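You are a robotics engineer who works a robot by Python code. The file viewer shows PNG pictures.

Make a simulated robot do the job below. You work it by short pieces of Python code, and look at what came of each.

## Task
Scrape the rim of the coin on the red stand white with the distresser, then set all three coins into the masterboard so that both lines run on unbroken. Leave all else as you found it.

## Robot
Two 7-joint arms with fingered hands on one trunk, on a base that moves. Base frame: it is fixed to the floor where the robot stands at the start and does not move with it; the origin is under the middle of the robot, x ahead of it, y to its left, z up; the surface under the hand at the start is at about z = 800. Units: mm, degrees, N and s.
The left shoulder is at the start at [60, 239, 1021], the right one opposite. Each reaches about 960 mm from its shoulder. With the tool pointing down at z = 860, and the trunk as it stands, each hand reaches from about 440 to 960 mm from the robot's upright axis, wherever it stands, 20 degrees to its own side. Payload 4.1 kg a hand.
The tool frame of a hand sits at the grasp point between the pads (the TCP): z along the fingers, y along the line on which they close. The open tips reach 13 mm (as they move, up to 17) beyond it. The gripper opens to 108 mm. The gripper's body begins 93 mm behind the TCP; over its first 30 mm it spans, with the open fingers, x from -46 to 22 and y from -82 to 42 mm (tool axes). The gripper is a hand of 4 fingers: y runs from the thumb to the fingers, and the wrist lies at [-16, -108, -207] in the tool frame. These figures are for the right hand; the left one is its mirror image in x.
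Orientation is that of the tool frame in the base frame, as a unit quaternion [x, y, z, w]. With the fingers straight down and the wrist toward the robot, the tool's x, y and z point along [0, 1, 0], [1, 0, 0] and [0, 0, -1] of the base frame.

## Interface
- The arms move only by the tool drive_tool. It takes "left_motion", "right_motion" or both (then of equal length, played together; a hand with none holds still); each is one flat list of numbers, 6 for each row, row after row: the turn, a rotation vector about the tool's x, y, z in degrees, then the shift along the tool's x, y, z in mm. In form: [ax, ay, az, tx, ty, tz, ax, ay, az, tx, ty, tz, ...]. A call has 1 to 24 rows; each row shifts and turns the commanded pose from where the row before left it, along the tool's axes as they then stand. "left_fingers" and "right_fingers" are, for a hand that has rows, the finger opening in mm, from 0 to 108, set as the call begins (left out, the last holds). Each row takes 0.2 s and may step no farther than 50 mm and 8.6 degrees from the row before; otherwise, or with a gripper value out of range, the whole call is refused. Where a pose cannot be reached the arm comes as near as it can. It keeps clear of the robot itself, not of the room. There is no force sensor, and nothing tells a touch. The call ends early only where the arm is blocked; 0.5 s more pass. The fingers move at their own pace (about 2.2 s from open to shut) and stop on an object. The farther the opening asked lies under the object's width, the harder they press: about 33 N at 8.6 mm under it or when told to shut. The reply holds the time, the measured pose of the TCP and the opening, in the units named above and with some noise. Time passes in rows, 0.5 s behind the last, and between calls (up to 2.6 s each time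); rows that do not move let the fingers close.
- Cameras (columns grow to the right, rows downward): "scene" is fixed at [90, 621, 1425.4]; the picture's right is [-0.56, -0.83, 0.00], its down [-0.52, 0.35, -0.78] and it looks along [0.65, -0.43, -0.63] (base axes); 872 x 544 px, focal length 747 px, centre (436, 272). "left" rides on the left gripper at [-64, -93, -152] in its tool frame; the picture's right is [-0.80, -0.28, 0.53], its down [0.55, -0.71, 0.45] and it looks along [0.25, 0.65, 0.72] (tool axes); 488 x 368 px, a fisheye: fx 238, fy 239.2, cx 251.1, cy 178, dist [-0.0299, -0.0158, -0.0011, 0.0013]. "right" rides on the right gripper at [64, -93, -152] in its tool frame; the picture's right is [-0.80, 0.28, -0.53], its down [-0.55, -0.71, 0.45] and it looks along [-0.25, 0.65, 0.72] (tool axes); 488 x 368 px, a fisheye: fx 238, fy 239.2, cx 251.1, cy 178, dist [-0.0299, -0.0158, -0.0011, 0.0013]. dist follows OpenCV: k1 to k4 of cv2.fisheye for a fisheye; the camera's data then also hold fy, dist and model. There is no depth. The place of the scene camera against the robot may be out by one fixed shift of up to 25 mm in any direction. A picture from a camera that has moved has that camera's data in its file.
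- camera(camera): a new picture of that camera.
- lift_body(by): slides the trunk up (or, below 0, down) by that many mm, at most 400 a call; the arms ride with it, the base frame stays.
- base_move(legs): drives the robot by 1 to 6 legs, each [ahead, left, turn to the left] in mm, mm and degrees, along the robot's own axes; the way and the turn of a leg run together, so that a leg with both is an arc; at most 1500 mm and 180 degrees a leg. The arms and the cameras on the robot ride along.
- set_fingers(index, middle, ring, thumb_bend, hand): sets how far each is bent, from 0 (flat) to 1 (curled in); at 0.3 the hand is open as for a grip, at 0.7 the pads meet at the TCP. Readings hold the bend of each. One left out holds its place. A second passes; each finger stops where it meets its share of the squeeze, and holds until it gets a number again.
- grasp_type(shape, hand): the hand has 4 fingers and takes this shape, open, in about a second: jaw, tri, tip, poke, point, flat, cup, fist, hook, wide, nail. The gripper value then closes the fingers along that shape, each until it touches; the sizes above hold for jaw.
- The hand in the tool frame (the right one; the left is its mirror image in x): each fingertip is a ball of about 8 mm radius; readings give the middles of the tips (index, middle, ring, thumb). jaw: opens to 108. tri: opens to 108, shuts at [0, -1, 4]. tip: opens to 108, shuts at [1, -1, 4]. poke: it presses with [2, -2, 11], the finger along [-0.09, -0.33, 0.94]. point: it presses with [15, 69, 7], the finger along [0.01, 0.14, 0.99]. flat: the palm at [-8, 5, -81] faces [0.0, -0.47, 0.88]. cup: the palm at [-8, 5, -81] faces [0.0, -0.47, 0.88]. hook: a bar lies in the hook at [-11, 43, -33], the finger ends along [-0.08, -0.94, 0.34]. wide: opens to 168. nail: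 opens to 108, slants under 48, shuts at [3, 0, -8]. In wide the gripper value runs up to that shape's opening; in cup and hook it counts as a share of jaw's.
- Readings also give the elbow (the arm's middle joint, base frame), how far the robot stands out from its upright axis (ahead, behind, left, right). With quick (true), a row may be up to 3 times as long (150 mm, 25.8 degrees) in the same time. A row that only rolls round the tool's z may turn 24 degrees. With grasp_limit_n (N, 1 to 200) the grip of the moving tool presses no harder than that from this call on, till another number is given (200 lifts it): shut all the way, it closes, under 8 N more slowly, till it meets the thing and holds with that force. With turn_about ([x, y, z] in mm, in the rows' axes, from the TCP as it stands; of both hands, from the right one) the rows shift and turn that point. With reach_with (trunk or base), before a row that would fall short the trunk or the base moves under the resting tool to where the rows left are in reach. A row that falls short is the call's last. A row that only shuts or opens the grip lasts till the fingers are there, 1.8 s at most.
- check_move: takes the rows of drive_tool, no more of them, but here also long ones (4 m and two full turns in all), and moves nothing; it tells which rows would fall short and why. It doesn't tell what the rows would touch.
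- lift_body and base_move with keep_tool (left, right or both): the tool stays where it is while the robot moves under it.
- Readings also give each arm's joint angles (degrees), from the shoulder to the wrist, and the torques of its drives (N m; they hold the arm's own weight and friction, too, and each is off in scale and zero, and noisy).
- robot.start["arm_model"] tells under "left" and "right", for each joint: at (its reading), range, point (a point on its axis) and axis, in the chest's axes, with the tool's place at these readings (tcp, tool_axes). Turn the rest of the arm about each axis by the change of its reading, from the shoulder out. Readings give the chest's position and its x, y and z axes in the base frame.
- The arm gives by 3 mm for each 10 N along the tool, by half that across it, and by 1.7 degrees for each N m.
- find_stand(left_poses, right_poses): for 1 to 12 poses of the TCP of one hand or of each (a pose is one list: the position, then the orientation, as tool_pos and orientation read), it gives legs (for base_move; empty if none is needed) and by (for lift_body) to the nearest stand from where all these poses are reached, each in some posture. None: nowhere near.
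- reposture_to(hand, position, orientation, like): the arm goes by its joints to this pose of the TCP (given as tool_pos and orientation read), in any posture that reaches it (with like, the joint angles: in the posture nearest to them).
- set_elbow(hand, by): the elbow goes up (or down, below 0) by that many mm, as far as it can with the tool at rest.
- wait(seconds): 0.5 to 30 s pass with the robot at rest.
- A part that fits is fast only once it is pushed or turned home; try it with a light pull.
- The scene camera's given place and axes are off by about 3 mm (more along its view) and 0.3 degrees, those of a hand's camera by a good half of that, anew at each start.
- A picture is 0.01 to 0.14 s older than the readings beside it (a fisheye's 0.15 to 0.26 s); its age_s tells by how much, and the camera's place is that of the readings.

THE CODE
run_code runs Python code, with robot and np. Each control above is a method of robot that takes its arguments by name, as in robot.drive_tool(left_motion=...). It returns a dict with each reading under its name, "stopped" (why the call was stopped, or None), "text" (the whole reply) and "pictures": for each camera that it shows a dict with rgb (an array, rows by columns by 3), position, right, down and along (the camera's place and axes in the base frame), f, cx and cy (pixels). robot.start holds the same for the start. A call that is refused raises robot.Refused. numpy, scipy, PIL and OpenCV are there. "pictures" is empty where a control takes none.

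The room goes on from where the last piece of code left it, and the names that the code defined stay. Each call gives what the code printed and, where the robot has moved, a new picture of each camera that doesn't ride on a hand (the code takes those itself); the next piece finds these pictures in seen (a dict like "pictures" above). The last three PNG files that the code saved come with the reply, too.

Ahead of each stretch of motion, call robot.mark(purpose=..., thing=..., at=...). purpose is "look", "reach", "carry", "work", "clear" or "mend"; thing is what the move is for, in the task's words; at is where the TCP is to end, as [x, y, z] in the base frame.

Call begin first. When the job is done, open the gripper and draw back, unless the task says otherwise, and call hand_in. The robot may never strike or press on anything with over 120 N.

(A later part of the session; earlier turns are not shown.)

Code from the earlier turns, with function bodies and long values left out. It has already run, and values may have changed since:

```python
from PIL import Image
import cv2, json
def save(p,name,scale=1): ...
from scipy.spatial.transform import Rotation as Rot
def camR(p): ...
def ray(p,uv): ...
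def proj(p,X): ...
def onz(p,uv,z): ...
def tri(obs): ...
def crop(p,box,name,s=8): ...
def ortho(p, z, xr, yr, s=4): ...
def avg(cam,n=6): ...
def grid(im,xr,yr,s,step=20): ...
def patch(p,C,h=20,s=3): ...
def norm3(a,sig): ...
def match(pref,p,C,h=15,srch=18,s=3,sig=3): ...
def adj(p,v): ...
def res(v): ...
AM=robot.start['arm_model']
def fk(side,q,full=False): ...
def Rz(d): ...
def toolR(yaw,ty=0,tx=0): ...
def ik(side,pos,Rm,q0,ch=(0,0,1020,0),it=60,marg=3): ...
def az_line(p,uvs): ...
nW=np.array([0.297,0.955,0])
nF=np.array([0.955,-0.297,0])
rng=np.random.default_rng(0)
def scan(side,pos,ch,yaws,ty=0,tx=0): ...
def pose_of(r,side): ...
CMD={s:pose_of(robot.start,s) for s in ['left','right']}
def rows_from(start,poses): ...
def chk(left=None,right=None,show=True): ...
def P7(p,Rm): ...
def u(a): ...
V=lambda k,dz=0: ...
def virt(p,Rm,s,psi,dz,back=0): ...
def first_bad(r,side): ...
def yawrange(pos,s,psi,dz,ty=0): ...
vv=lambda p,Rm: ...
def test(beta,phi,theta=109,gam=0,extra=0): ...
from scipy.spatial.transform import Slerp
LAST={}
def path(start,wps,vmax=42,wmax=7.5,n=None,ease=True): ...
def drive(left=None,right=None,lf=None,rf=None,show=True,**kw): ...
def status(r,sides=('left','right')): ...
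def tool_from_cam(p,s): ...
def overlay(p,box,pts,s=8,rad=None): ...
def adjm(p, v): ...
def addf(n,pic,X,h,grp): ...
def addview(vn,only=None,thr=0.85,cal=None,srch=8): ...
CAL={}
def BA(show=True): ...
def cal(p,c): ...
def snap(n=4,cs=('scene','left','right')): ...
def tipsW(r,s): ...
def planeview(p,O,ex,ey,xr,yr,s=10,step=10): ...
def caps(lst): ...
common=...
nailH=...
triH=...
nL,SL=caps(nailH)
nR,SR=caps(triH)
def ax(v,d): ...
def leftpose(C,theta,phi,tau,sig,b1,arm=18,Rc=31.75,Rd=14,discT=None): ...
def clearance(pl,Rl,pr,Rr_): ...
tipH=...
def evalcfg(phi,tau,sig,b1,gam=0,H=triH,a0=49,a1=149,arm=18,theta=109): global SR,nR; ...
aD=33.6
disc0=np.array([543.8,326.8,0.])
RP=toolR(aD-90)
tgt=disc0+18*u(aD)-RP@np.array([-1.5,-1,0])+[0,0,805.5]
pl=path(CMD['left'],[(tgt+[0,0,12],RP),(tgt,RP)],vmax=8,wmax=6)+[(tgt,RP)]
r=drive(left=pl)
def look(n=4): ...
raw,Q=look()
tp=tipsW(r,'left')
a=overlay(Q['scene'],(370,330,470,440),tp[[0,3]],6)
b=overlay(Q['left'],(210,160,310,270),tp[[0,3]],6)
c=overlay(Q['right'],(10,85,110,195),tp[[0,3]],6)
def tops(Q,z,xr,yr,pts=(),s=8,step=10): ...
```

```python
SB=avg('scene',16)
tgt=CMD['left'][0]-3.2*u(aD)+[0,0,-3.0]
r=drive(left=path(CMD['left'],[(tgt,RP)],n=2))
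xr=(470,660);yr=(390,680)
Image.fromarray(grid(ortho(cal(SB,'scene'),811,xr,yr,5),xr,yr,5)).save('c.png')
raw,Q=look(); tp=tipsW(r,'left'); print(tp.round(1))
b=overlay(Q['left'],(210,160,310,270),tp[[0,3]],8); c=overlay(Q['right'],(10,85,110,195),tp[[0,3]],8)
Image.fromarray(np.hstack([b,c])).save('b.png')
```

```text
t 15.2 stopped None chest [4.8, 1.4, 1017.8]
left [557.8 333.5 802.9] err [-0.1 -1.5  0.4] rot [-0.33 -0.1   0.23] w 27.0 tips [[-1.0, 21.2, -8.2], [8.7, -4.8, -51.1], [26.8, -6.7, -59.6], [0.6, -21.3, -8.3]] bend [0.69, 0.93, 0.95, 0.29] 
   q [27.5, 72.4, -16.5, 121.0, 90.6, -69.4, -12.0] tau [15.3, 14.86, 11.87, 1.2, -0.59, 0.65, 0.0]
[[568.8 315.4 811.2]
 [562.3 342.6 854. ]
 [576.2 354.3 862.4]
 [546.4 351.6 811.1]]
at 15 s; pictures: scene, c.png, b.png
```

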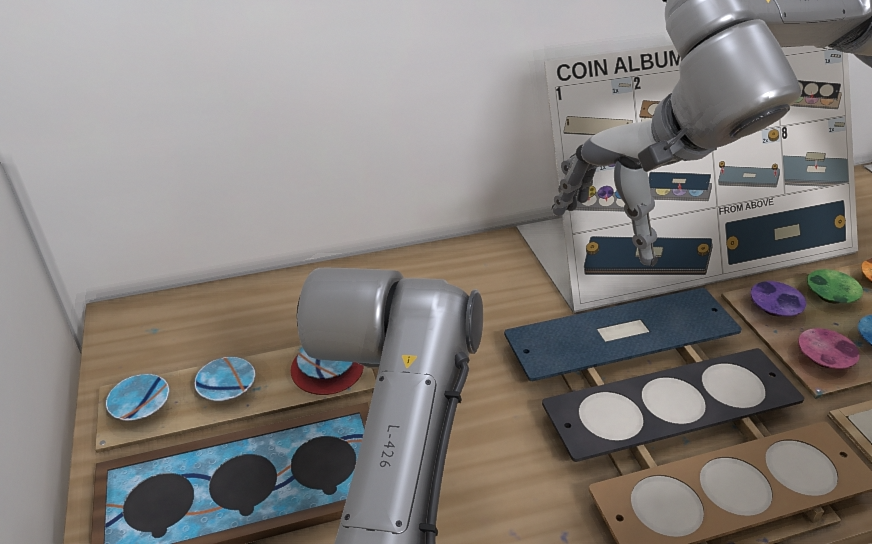

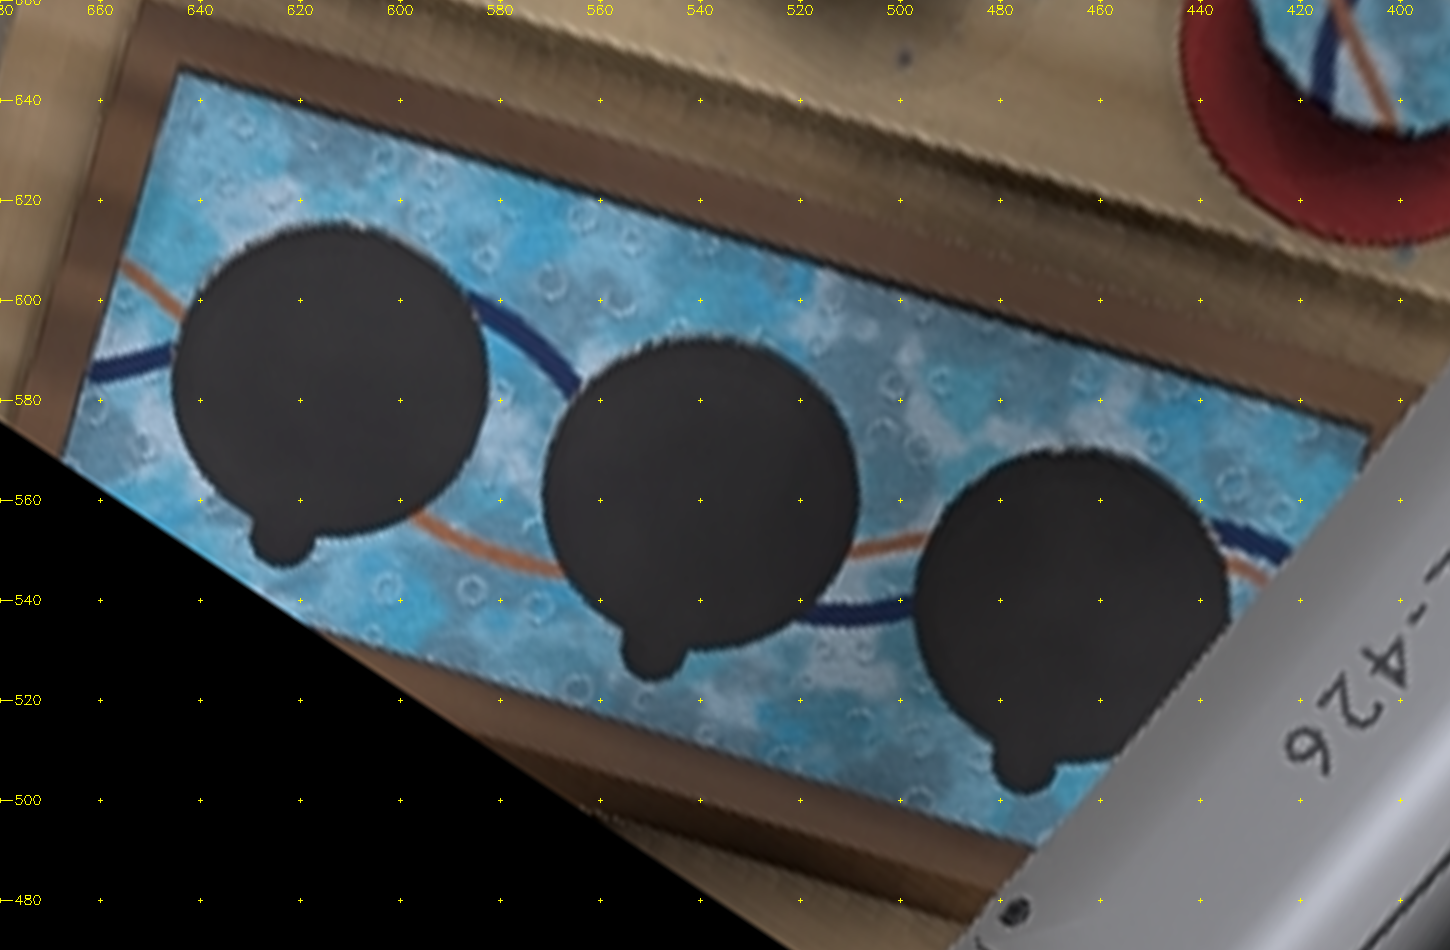

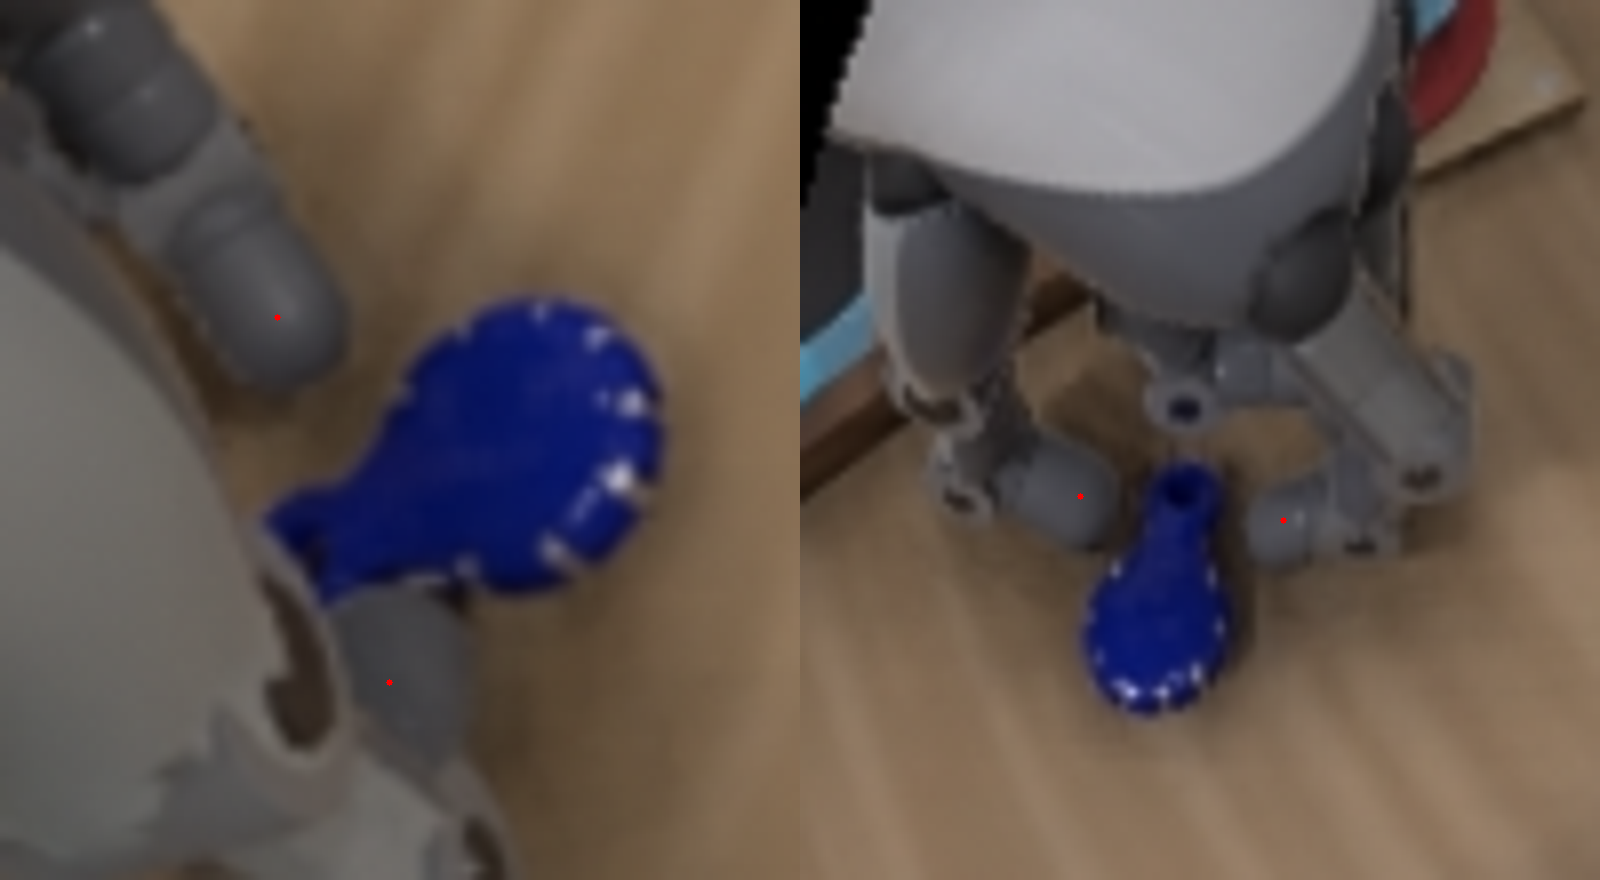

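```python
tgt=CMD['left'][0]+0.5*u(aD)+[0,0,-2.0]
r=drive(left=[(tgt,RP)])
```

```text
t 15.7 stopped None chest [4.8, 1.4, 1017.8]
left [557.5 334.2 800.9] err [-0.8 -1.1  0.4] rot [-0.47 -0.02  0.23] w 27.1 tips [[-1.0, 21.2, -8.2], [8.7, -4.8, -51.1], [26.8, -6.7, -59.6], [0.6, -21.3, -8.3]] bend [0.69, 0.93, 0.95, 0.29] 
   q [27.4, 72.2, -16.7, 120.9, 90.4, -69.3, -12.1] tau [15.18, 15.11, 12.69, 0.79, -0.51, 0.52, 0.11]
at 16 s; pictures: scene
```

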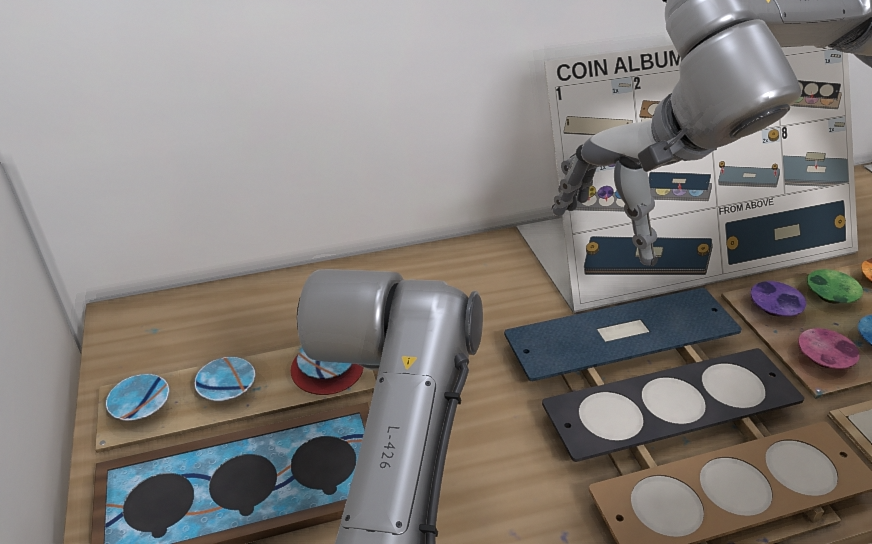

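```python
tgt=CMD['left'][0]+[0,0,-2.0]
r=drive(left=[(tgt,RP)])
raw,Q=look(); tp=tipsW(r,'left'); print(tp.round(1))
b=overlay(Q['left'],(210,160,310,270),tp[[0,3]],8); c=overlay(Q['right'],(10,85,110,195),tp[[0,3]],8)
Image.fromarray(np.hstack([b,c])).save('b.png')
```

```text
t 16.4 stopped None chest [4.6, 1.2, 1017.9]
left [557.2 334.4 801. ] err [-1.1 -0.9  2.5] rot [-0.44 -0.13  0.12] w 26.3 tips [[-1.0, 21.2, -8.2], [8.7, -4.8, -51.1], [26.8, -6.7, -59.6], [0.6, -21.3, -8.3]] bend [0.69, 0.93, 0.95, 0.29] 
   q [27.2, 72.2, -16.5, 120.9, 90.5, -69.2, -12.2] tau [14.01, 16.46, 10.28, 0.77, -0.54, -0.11, 0.11]
[[568.1 316.3 809.4]
 [561.7 343.6 852. ]
 [575.6 355.3 860.5]
 [545.9 352.5 809.1]]
at 16 s; pictures: scene, b.png
```

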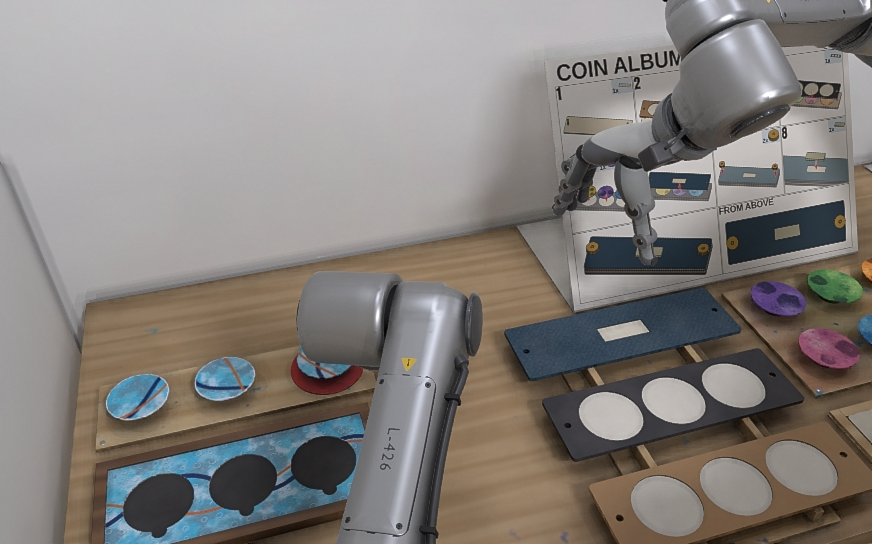

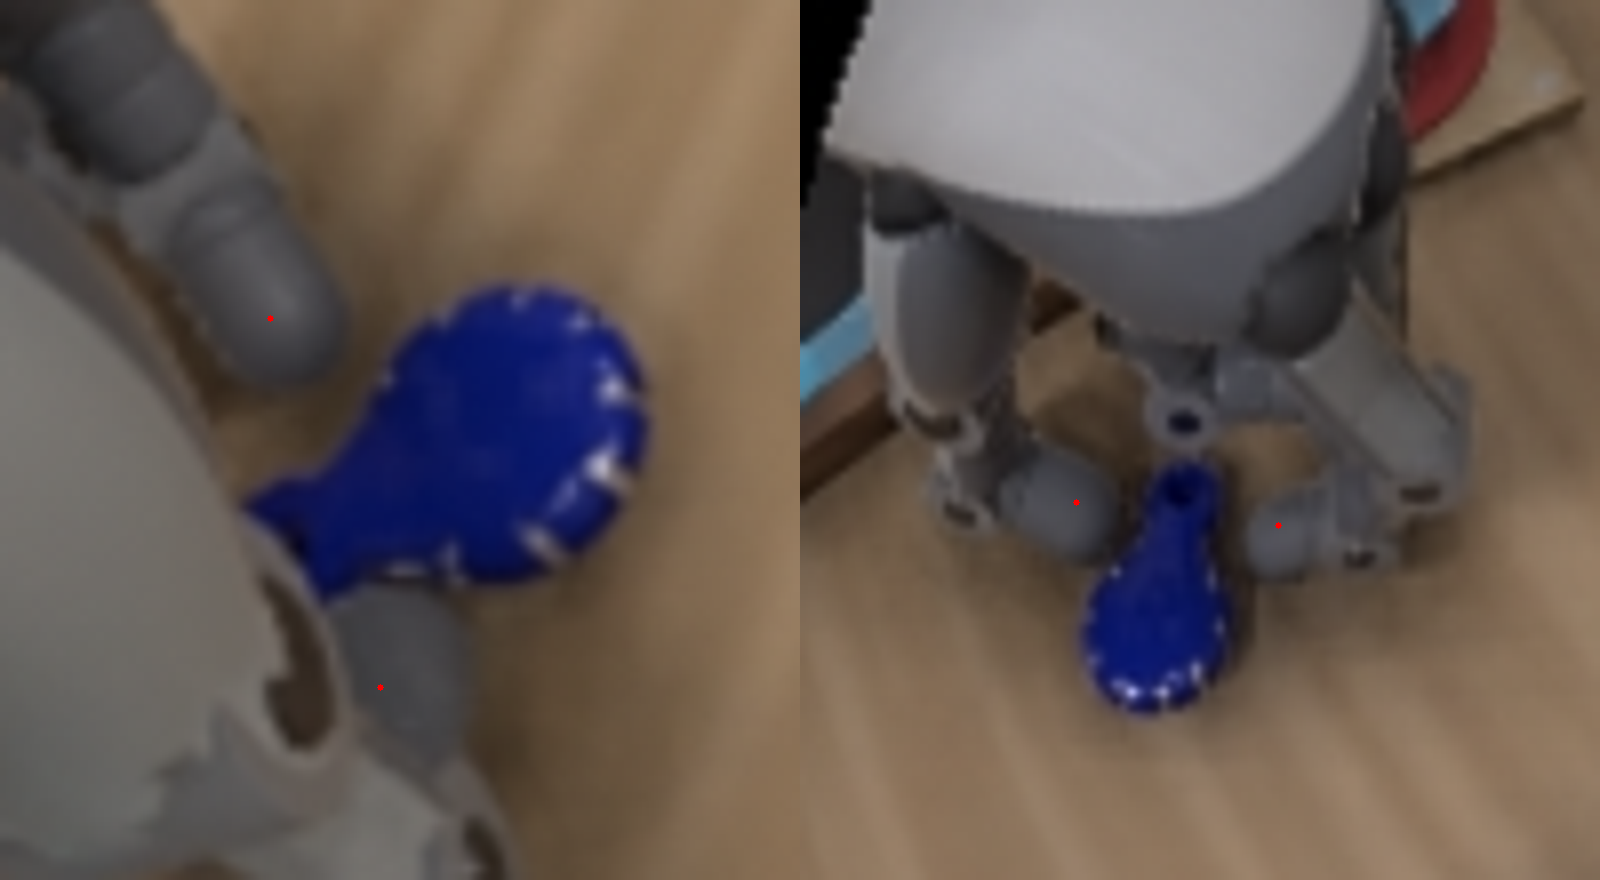

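```python
tgt=CMD['left'][0]+[0,0,0.6]
r=drive(left=[(tgt,RP)]*6,lf=0,grasp_limit_n=6)
raw,Q=look(); tp=tipsW(r,'left'); print(tp.round(1))
b=overlay(Q['left'],(210,160,310,270),tp[[0,3]],8); c=overlay(Q['right'],(10,85,110,195),tp[[0,3]],8)
Image.fromarray(np.hstack([b,c])).save('b.png')
```

```text
t 18.5 stopped None chest [4.7, 1.3, 1017.8]
left [557.1 334.7 800.5] err [-1.2 -0.6  1.4] rot [-0.5   0.09  0.23] w 8.3 tips [[-2.6, 13.1, -8.4], [8.8, -4.6, -60.9], [26.7, -6.1, -70.4], [-2.1, -10.9, -8.8]] bend [0.72, 0.99, 1.0, 0.29] 
   q [27.3, 72.2, -16.6, 120.9, 90.5, -69.2, -12.2] tau [14.44, 15.5, 10.54, 1.66, -0.38, 0.16, 0.02]
[[562.2 322.4 809. ]
 [561.9 344.  861.3]
 [576.  355.3 870.7]
 [549.3 342.7 809.2]]
at 18 s; pictures: scene, b.png
```

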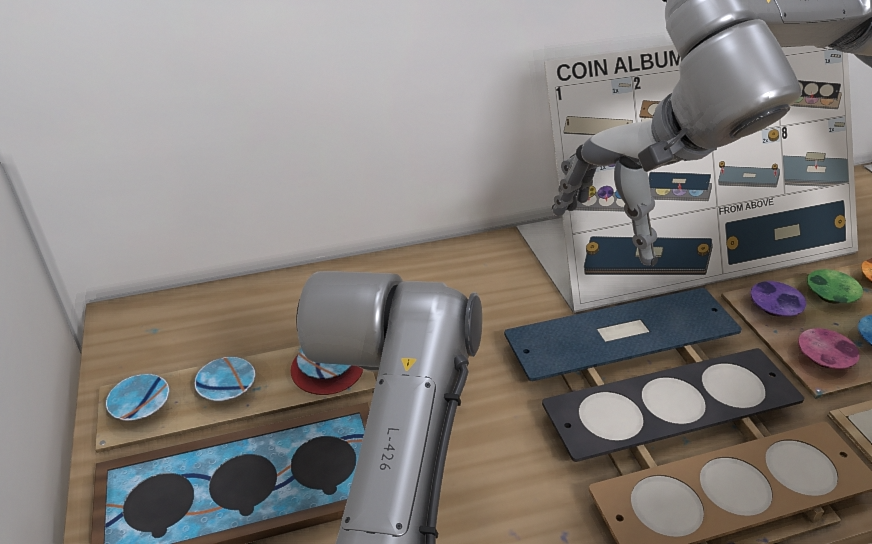

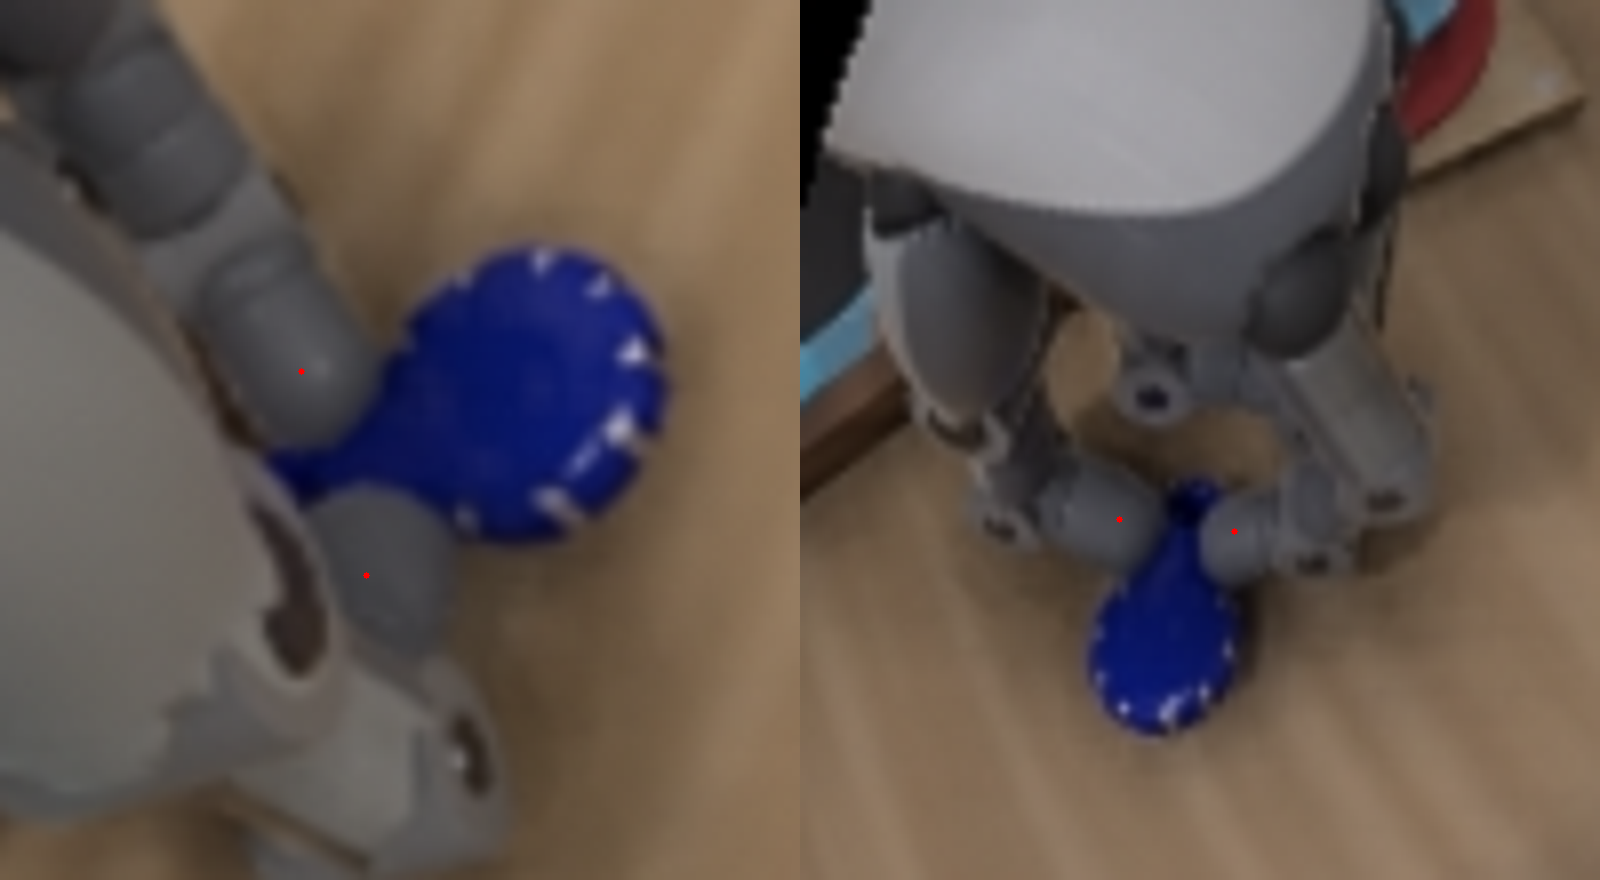

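```python
robot.mark(purpose='carry',thing='distresser',at=[558,335,840])
p0=CMD['left'][0]
r=drive(left=[(p0+[0,0,dz],RP) for dz in (0.5,1.5,6,14,22,30,38)],lf=0,grasp_limit_n=18)
raw,Q=look(); tp=tipsW(r,'left'); print(tp.round(1))
b=overlay(Q['left'],(210,160,310,270),tp[[0,3]],8); c=overlay(Q['right'],(10,65,110,175),tp[[0,3]],8)
Image.fromarray(np.hstack([b,c])).save('b.png')
```

```text
t 20.4 stopped None chest [4.8, 1.4, 1017.8]
left [558.1 335.2 837.4] err [-0.2 -0.1  0.3] rot [-0.47 -0.02  0.23] w 7.0 tips [[-2.3, 12.0, -7.9], [9.4, -3.7, -62.6], [27.4, -5.2, -70.7], [-2.0, -10.4, -8.7]] bend [0.73, 1.0, 1.0, 0.29] 
   q [30.6, 74.0, -15.0, 121.0, 93.9, -71.9, -10.5] tau [16.18, 14.81, 11.36, 0.14, -0.56, 0.68, 0.03]
[[562.9 324.  845.4]
 [563.8 344.  899.9]
 [577.9 355.4 907.9]
 [550.6 342.8 846. ]]
at 20 s; pictures: scene, b.png
```

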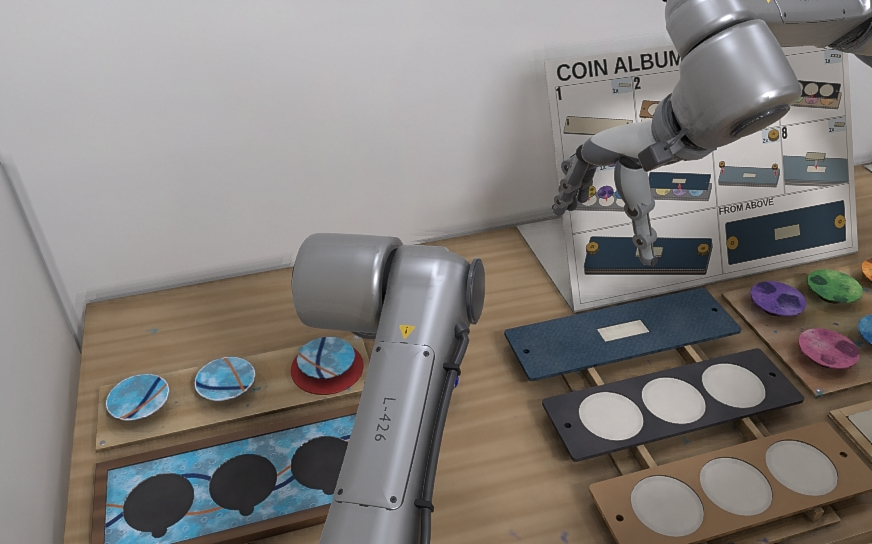

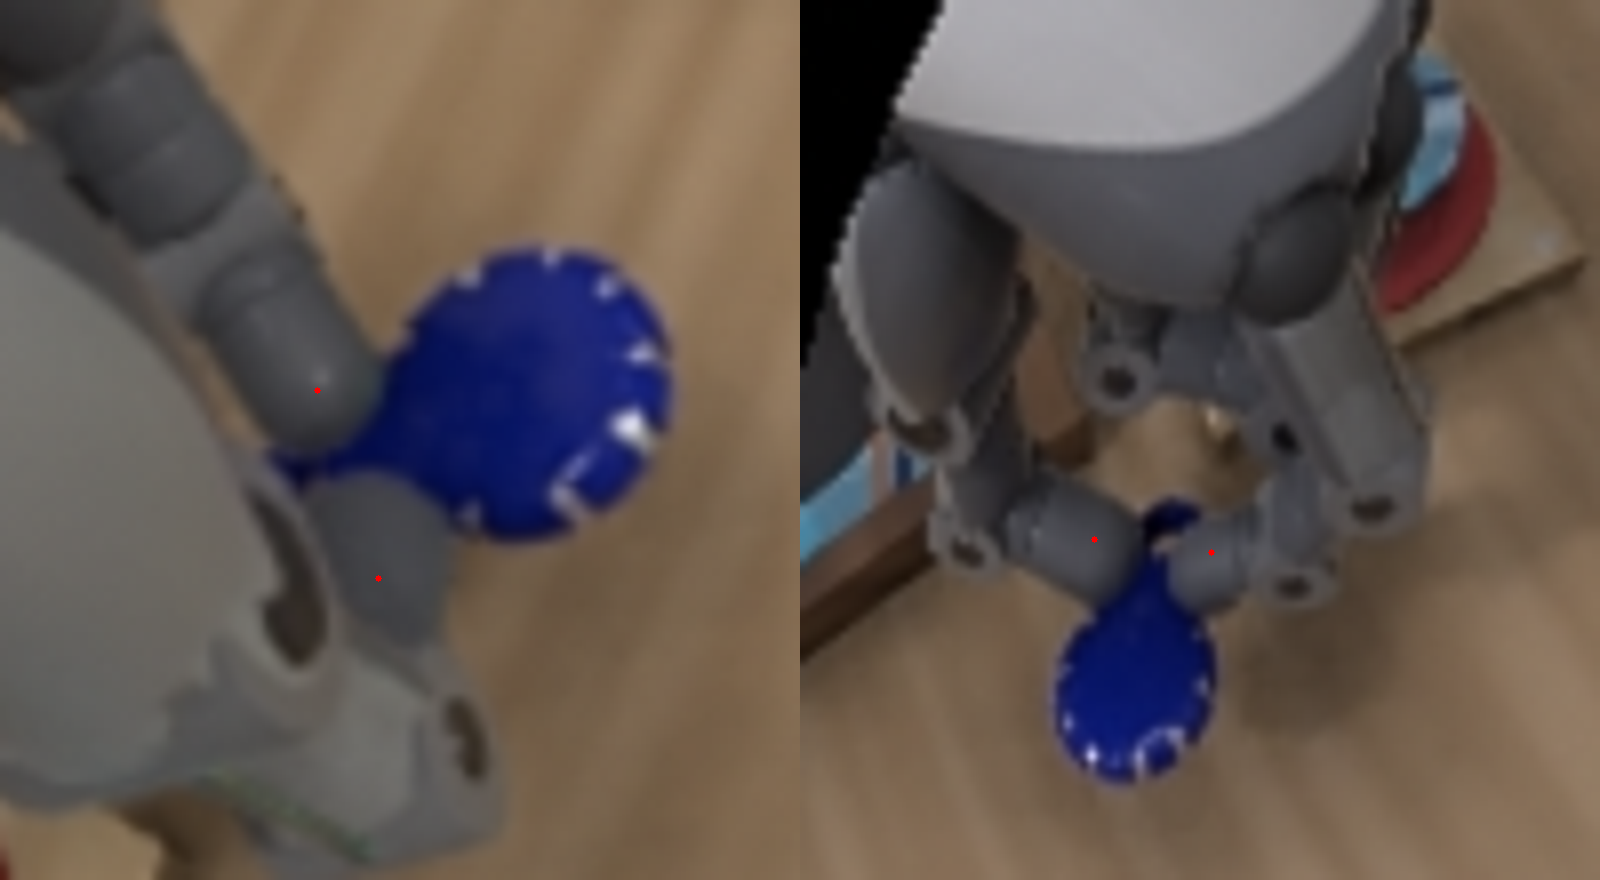

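```python
pL,RL=tool_from_cam(raw['left'],'left'); print(pL)
a=planeview(Q['left'],pL+RL@[0,0,-6.3],RL[:,0],RL[:,1],(-45,25),(-35,35),10)
b=planeview(Q['right'],pL+RL@[0,0,-6.3],RL[:,0],RL[:,1],(-45,25),(-35,35),10)
Image.fromarray(np.hstack([a,b])).save('a.png')
p=CAL['cams']['L1']
im=planeview(p,np.array([0,0,0.]),np.array([-1,0,0.]),np.array([0,0,-1.]),(-500,300),(-1200,-400),1.2,100)
Image.fromarray(im).save('b.png'); save(Q['left'],'c.png',2)
```

```text
[559.20304737 335.04557702 837.26939343]
at 20 s; pictures: a.png, b.png, c.png
```

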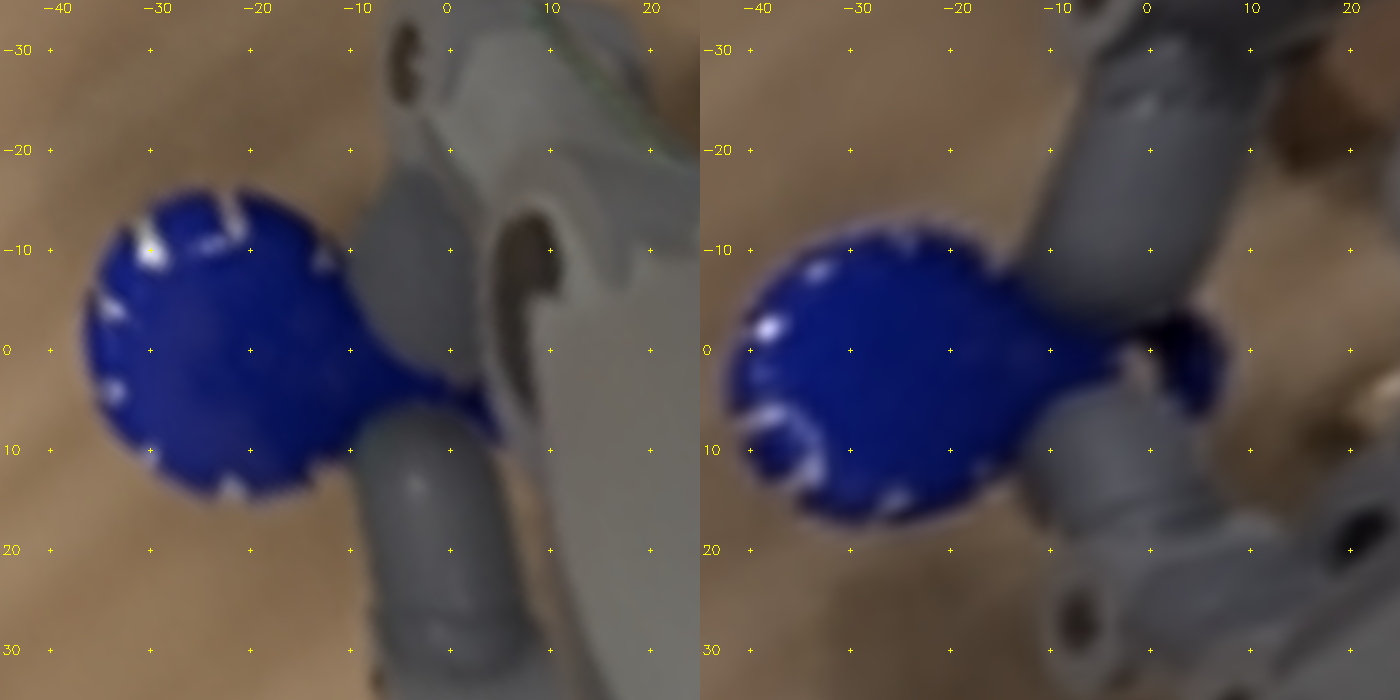

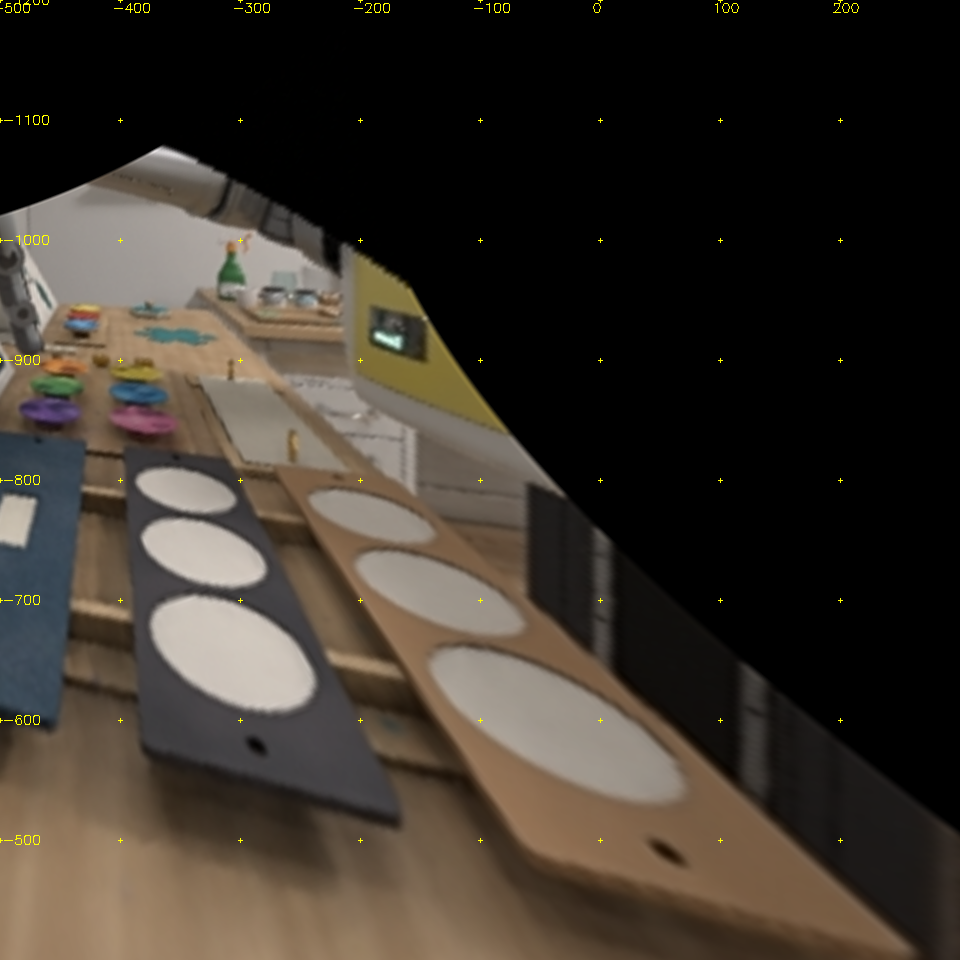

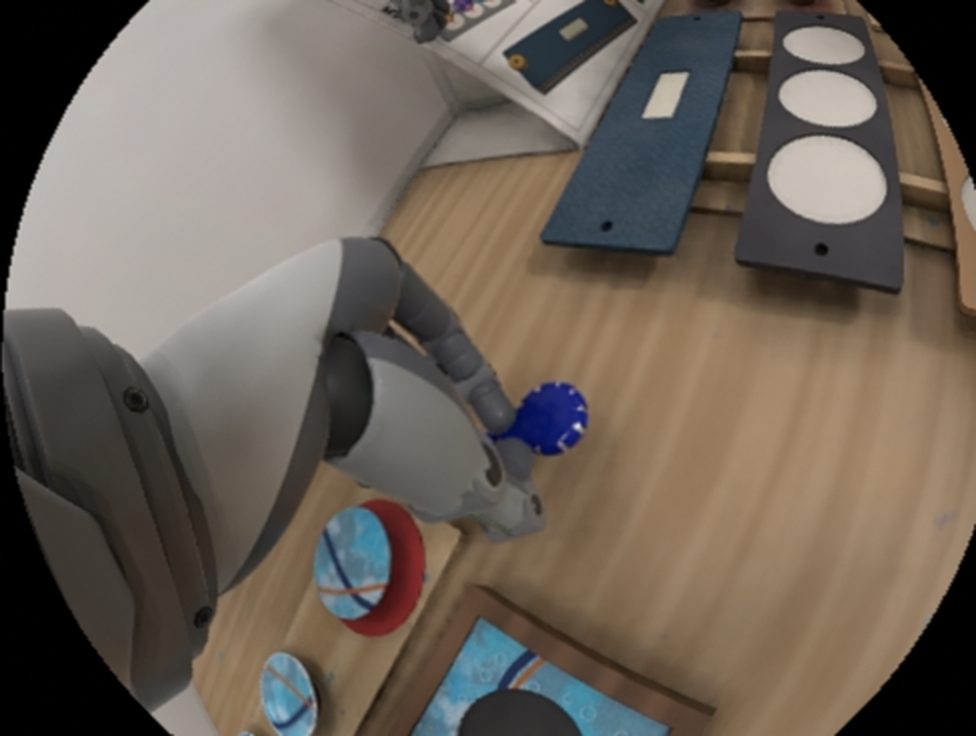

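```python
nailH=common+[('index',(2,11,-6),(3,26,-13),7.5,9),('indexP',(3,26,-13),(4,40,-38),9,10),('indexM',(4,40,-38),(9,30,-82),10,11),('thumb',(2,-11,-7),(0,-33,-17),8,11),('thumb',(0,-33,-17),(-3,-38,-50),11,13),('thumb',(-3,-38,-50),(0,-28,-100),15,21),
 ('curl',(-10,-2,-42),(-10,26,-36),10,10),('curl',(-28,-2,-48),(-29,24,-40),10,10),('curl',(-29,24,-40),(-30,28,-86),10,10)]
nL,SL=caps(nailH); SL[:,0]*=-1
DT=np.array([-21.5,1.3,-2.8])
def evalcfg(phi,tau,sig,a0=50,a1=148,theta=109,dz=0,back=0,H=None):
    global nR,SR
    nR,SR=caps(H or triH); C=np.zeros(3); pl,Rl=leftpose(C,theta,phi,tau,sig,0,discT=DT); best=(1e9,)
    for a in np.linspace(a0,a1,11):
        Rr_=toolR(theta-a); c=clearance(pl,Rl,C-Rr_@np.array([-1,0,5])+[0,0,dz]-back*u(theta),Rr_)
        if c[0]<best[0]: best=(*c,round(a))
    A=pl+SL[:,:3]@Rl.T; zz=A[:,2]-SL[:,3]; i=zz.argmin()
    return round(best[0]),best[1:],'lowest',round(zz[i]),nL[i],A[i].round(),'wrist',(pl+Rl@[16,-108,-207]).round()
for phi in (0,17.5):
  for tau in (25,30,35,40):
    for sig in (12,16,20): print(phi,tau,sig,evalcfg(phi,tau,sig),evalcfg(phi,tau,sig,dz=-28,back=6)[:2])
```

```text
0 25 12 (2, ('wrist', 'wrist', 128), 'lowest', -20, 'thumb', array([-57.,  50.,  -9.]), 'wrist', array([-211.,   45.,  125.])) (-11, ('wrist', 'wrist', 128))
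0 25 16 (9, ('wrist', 'wrist', 128), 'lowest', -22, 'thumb', array([-56.,  50., -11.]), 'wrist', array([-214.,   53.,  119.])) (-4, ('wrist', 'wrist', 128))
0 25 20 (17, ('index', 'index', 50), 'lowest', -25, 'thumb', array([-56.,  49., -14.]), 'wrist', array([-217.,   60.,  113.])) (4, ('wrist', 'wrist', 138))
0 30 12 (11, ('palm', 'thumb', 148), 'lowest', -23, 'thumb', array([-56.,  50., -12.]), 'wrist', array([-221.,   38.,  109.])) (4, ('wrist', 'wrist', 128))
0 30 16 (16, ('index', 'index', 50), 'lowest', -25, 'thumb', array([-56.,  49., -14.]), 'wrist', array([-223.,   45.,  103.])) (10, ('thumb', 'thumb', 148))
0 30 20 (18, ('index', 'index', 50), 'lowest', -28, 'thumb', array([-55.,  48., -17.]), 'wrist', array([-226.,   51.,   97.])) (9, ('thumb', 'thumb', 148))
0 35 12 (10, ('palm', 'thumb', 148), 'lowest', -26, 'thumb', array([-55.,  49., -15.]), 'wrist', array([-229.,   31.,   92.])) (9, ('palm', 'flange', 148))
0 35 16 (15, ('palm', 'thumb', 148), 'lowest', -29, 'thumb', array([-55.,  48., -18.]), 'wrist', array([-231.,   37.,   86.])) (10, ('thumb', 'thumb', 148))
0 35 20 (18, ('thumb', 'thumb', 148), 'lowest', -31, 'thumb', array([-55.,  47., -20.]), 'wrist', array([-233.,   42.,   81.])) (9, ('thumb', 'thumb', 148))
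0 40 12 (10, ('palm', 'thumb', 148), 'lowest', -29, 'thumb', array([-54.,  49., -18.]), 'wrist', array([-236.,   25.,   74.])) (10, ('thumb', 'thumb', 148))
0 40 16 (14, ('palm', 'thumb', 148), 'lowest', -32, 'thumb', array([-54.,  48., -21.]), 'wrist', array([-237.,   29.,   69.])) (10, ('thumb', 'thumb', 148))
0 40 20 (18, ('palm', 'thumb', 148), 'lowest', -34, 'thumb', array([-53.,  46., -23.]), 'wrist', array([-239.,   34.,   63.])) (10, ('thumb', 'thumb', 148))
17.5 25 12 (3, ('indexP', 'index', 50), 'lowest', -19, 'thumb', array([-53.,  62.,  -8.]), 'wrist', array([-208.,   80.,  125.])) (-5, ('wrist', 'wrist', 138))
17.5 25 16 (6, ('indexP', 'index', 50), 'lowest', -22, 'thumb', array([-53.,  62., -11.]), 'wrist', array([-211.,   88.,  117.])) (4, ('wrist', 'wrist', 138))
17.5 25 20 (8, ('index', 'index', 50), 'lowest', -25, 'thumb', array([-52.,  61., -14.]), 'wrist', array([-213.,   95.,  109.])) (11, ('index', 'index', 50))
17.5 30 12 (4, ('palm', 'thumb', 148), 'lowest', -21, 'thumb', array([-53.,  62., -10.]), 'wrist', array([-218.,   73.,  110.])) (3, ('palm', 'flange', 148))
17.5 30 16 (7, ('index', 'index', 50), 'lowest', -24, 'thumb', array([-52.,  61., -13.]), 'wrist', array([-221.,   80.,  103.])) (9, ('palm', 'flange', 148))
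17.5 30 20 (9, ('index', 'index', 50), 'lowest', -27, 'thumb', array([-52.,  60., -16.]), 'wrist', array([-223.,   86.,   94.])) (12, ('index', 'index', 50))
17.5 35 12 (3, ('palm', 'thumb', 148), 'lowest', -24, 'thumb', array([-52.,  61., -13.]), 'wrist', array([-227.,   66.,   94.])) (3, ('palm', 'flange', 148))
17.5 35 16 (8, ('palm', 'thumb', 148), 'lowest', -27, 'thumb', array([-52.,  60., -16.]), 'wrist', array([-229.,   72.,   87.])) (9, ('palm', 'flange', 148))
17.5 35 20 (10, ('index', 'index', 50), 'lowest', -30, 'thumb', array([-52.,  59., -19.]), 'wrist', array([-231.,   77.,   79.])) (13, ('index', 'index', 50))
17.5 40 12 (2, ('indexM', 'thumb', 148), 'lowest', -26, 'thumb', array([-52.,  61., -15.]), 'wrist', array([-235.,   60.,   77.])) (4, ('palm', 'flange', 148))
17.5 40 16 (6, ('indexM', 'thumb', 148), 'lowest', -29, 'thumb', array([-51.,  60., -18.]), 'wrist', array([-236.,   64.,   70.])) (9, ('palm', 'flange', 148))
17.5 40 20 (10, ('indexM', 'thumb', 148), 'lowest', -32, 'thumb', array([-51.,  58., -21.]), 'wrist', array([-238.,   69.,   63.])) (15, ('index', 'index', 50))
at 20 s; pictures: none, as the robot has not moved
```

```python
CS=np.array([652.6,402.7,848.]); TH=109
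plS,RlS=leftpose(CS+5*u(TH),TH,14,30,18,0,discT=DT); print(plS.round(1))
wait=plS+[-25,75,35]
wv=vv(wait,RlS); print(wv[0].round())
pl=path(CMD['left'],[(CMD['left'][0]+[15,-10,45],Slerp([0,1],Rot.from_matrix([RP,wv[1]]))(0.3).as_matrix()),wv]); print(len(pl))
r=chk(left=pl)
Ls=[wv,wv,vv(plS,RlS)]+[vv(plS,RlS)]*11
Rs=[vv(CS+[-30,-30,60],toolR(30)),vv(CS+[0,0,30],toolR(60)),vv(CS+[0,0,-20],toolR(60))]+[vv(CS+5*u(TH)+[0,0,5],toolR(y)) for y in range(60,-41,-10)]
r=chk(left=Ls,right=Rs)
q,e,pts=ik('left',wait,RlS,LAST['r']['left_joint angles'],(41.6,133.7,1018,12)); print(q.round(),e,pts.round(),(pts@nW).round())
```

```text
[634.3 470.5 836.7]
[641. 285. 872.]
11
every row is in reach
left fingertips at the last pose, as now bent (base frame): [[647.0, 283.0, 886.0], [606.0, 306.0, 921.0], [602.0, 325.0, 923.0], [628.0, 284.0, 875.0]]
every row is in reach
left fingertips at the last pose, as now bent (base frame): [[656.0, 204.0, 851.0], [615.0, 227.0, 886.0], [611.0, 246.0, 888.0], [637.0, 205.0, 840.0]]
right fingertips at the last pose, as now bent (base frame): [[697.0, 98.0, 851.0], [683.0, 86.0, 851.0], [669.0, 74.0, 855.0], [609.0, 184.0, 853.0]]
[ 20.  49. -16. 131.  18. -64.  53.] 0.19073650364073383 [[  73.  307. 1019.]
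 [  65.  380. 1020.]
 [  80.  471.  951.]
 [ 147.  679.  793.]
 [ 241.  636.  832.]
 [ 403.  559.  981.]
 [ 454.  561.  963.]] [315. 383. 473. 692. 679. 653. 671.]
at 20 s; pictures: scene
```

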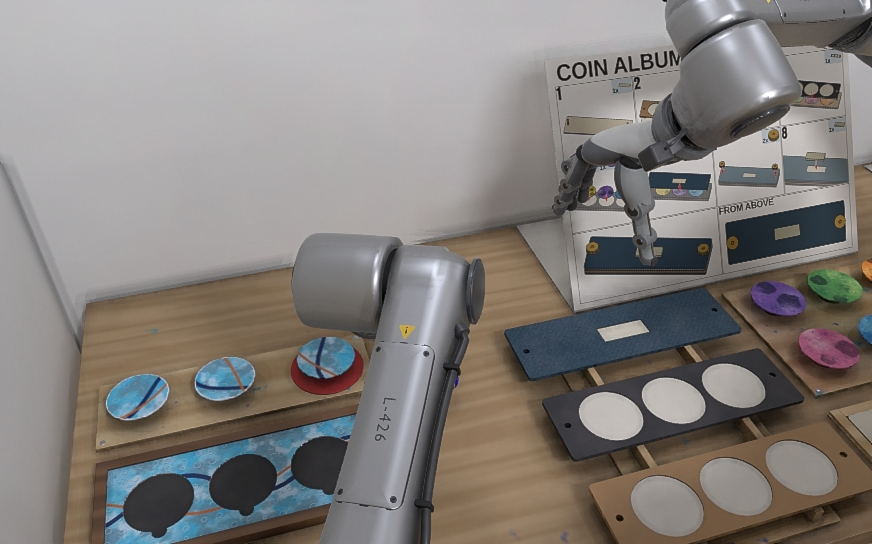

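```python
print(LAST['r']['left_elbow'])
q=np.array(LAST['r']['left_joint angles'])
for p_,R_ in pl:
    q,e,pts=ik('left',p_,R_,q,(2,1.5,1018,0)); print(q.round(),pts[3].round(),pts[4].round(),pts[5].round())
# family of postures at the working pose
chB=(41.6,133.7,1018,12); rgL=np.array(AM['left']['range']); sols=[]
for k in range(60):
    qq,e,pts=ik('left',plS,RlS,np.array([20,70,-10,120,40,-70,40])+rng.normal(0,30,7),chB)
    if e<1 and qq[5]<0: sols.append((pts[3][2],qq,pts))
for z,qq,pts in sorted(sols,key=lambda s:s[0])[::5]: print(round(z),qq.round(),pts[3].round(),pts[4].round(),pts[5].round())
```

```text
[215.9, 589.7, 951.3]
[ 30.  74. -15. 121.  93. -71. -10.] [215. 590. 952.] [309. 541. 984.] [ 507.  435. 1049.]
[ 29.  75. -12. 122.  91. -68.  -4.] [208. 593. 955.] [301. 544. 989.] [ 496.  436. 1060.]
[ 27.  75. -10. 125.  87. -64.   3.] [200. 596. 956.] [291. 545. 991.] [ 482.  434. 1068.]
[ 24.  75.  -9. 127.  80. -60.  11.] [192. 597. 947.] [282. 543. 981.] [ 470.  430. 1062.]
[ 22.  73.  -9. 129.  72. -58.  19.] [187. 595. 932.] [277. 539. 964.] [ 459.  422. 1051.]
[ 20.  70.  -9. 131.  62. -57.  27.] [187. 589. 910.] [275. 531. 942.] [ 451.  412. 1040.]
[ 19.  66. -10. 132.  51. -58.  35.] [191. 578. 883.] [277. 518. 916.] [ 444.  399. 1027.]
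[ 19.  61. -12. 132.  40. -60.  42.] [198. 561. 852.] [283. 501. 888.] [ 441.  382. 1014.]
[ 19.  55. -13. 132.  30. -62.  47.] [207. 539. 821.] [291. 478. 859.] [440. 364. 999.]
[ 20.  50. -14. 131.  22. -64.  51.] [215. 519. 798.] [298. 458. 838.] [441. 348. 987.]
[ 20.  48. -15. 131.  18. -65.  52.] [219. 508. 787.] [301. 448. 828.] [442. 340. 981.]
677 [ 22.   6.  -4. 128.   4. -78.  18.] [227. 443. 677.] [309. 438. 750.] [428. 484. 946.]
693 [ 21.  20. -13. 128.   5. -74.  33.] [207. 524. 693.] [293. 497. 755.] [428. 483. 946.]
712 [ 30. -19.  17. 127.  -1. -83. -11.] [278. 291. 712.] [349. 333. 785.] [428. 484. 946.]
723 [ 22.  31. -20. 128.   6. -71.  46.] [195. 587. 723.] [283. 543. 772.] [428. 484. 946.]
736 [ 23.  34. -23. 128.   5. -69.  50.] [192. 606. 736.] [281. 558. 780.] [428. 483. 946.]
759 [ 24.  40. -27. 128.   5. -68.  57.] [189. 634. 759.] [278. 579. 794.] [428. 484. 946.]
779 [ 25.  44. -30. 128.   5. -66.  62.] [188. 654. 779.] [276. 595. 807.] [428. 484. 946.]
794 [ 26.  47. -33. 128.   4. -65.  66.] [187. 666. 794.] [276. 604. 816.] [428. 484. 946.]
834 [ 30.  54. -40. 128.   3. -63.  75.] [188. 694. 834.] [275. 627. 843.] [428. 483. 946.]
846 [ 31.  56. -42. 128.   2. -62.  78.] [189. 701. 846.] [275. 633. 851.] [428. 484. 946.]
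902 [ 39.  64. -54. 128.  -0. -60.  90.] [194. 724. 902.] [279. 654. 888.] [428. 484. 946.]
at 20 s; pictures: none, as the robot has not moved
```

```python
Rmid=Slerp([0,1],Rot.from_matrix([RP,wv[1]]))(0.55).as_matrix(); pmid=np.array([598,318,890.])
robot.mark(purpose='carry',thing='distresser',at=[560,570,890])
pl=path(CMD['left'],[(pmid,Rmid)])
r=drive(left=pl); print(r['left_elbow'],r['right_elbow'])
d=140*nW-5*nF; leg=Rz(-6)@d*1.002; print(d,leg)
rb=robot.base_move(legs=[[float(leg[0]),float(leg[1]),12.0]]); print(rb['text'])
```

```text
t 22.3 stopped None chest [4.7, 1.4, 1017.8]
left [597.7 317.4 890.6] err [-0.3 -0.6  0.6] rot [-0.31 -0.02 -0.07] w 7.0 tips [[-2.1, 11.3, -8.4], [9.4, -3.7, -62.6], [27.4, -5.2, -70.7], [-2.0, -10.4, -8.7]] bend [0.73, 1.0, 1.0, 0.29] 
   q [21.3, 70.4, -8.1, 130.6, 63.6, -58.2, 26.8] tau [13.61, 15.3, 11.67, 1.52, -1.14, 0.98, 0.04]
[191.2, 589.9, 913.0] [466.0, -243.5, 1124.5]
[ 36.805 135.185   0.   ] [ 50.83552678 130.85846688   0.        ]
time: 24.2
left_tool_pos: [553.9, 569.5, 890.2]
left_orientation: [0.783, 0.598, 0.086, 0.148]
left_gripper_width: 7.0
left_shape: nail
left_bend: [0.73, 1.0, 1.0, 0.29]
left_fingertips: [[-2.1, 11.3, -8.4], [9.4, -3.7, -62.6], [27.4, -5.2, -70.7], [-2.0, -10.4, -8.7]]
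left_joint angles: [21.3, 70.5, -8.0, 130.7, 63.7, -58.3, 26.7]
left_joint torques: [13.77, 15.46, 11.64, 0.9, -1.07, 0.83, 0.11]
left_elbow: [100.4, 752.4, 912.1]
right_tool_pos: [554.1, 353.9, 939.4]
right_orientation: [0.629, 0.777, -0.001, 0.001]
right_gripper_width: 107.6
right_shape: jaw
right_bend: [0.3, 0.3, 0.3, 0.3]
right_fingertips: [[9.0, 60.2, 4.6], [-9.7, 61.7, 3.7], [-28.2, 62.3, -0.2], [-6.5, -61.1, 1.4]]
right_joint angles: [99.2, 26.6, -62.8, 95.2, -114.9, 98.6, -95.3]
right_joint torques: [28.5, 5.01, 6.49, -1.32, -0.22, -0.32, 0.13]
right_elbow: [546.7, -5.6, 1125.7]
trunk travel left (down, up): [-524.0, 416.0]
robot x, y, heading: [37.6, 131.6, 12.1]
stands out: [637.0, 289.0, 674.0, 319.0]
chest position: [40.0, 136.8, 1015.6]
chest axes: [[0.9779, 0.209, -0.0038], [-0.209, 0.9779, -0.0016], [0.0034, 0.0024, 1.0]]
at 24 s; pictures: scene
```

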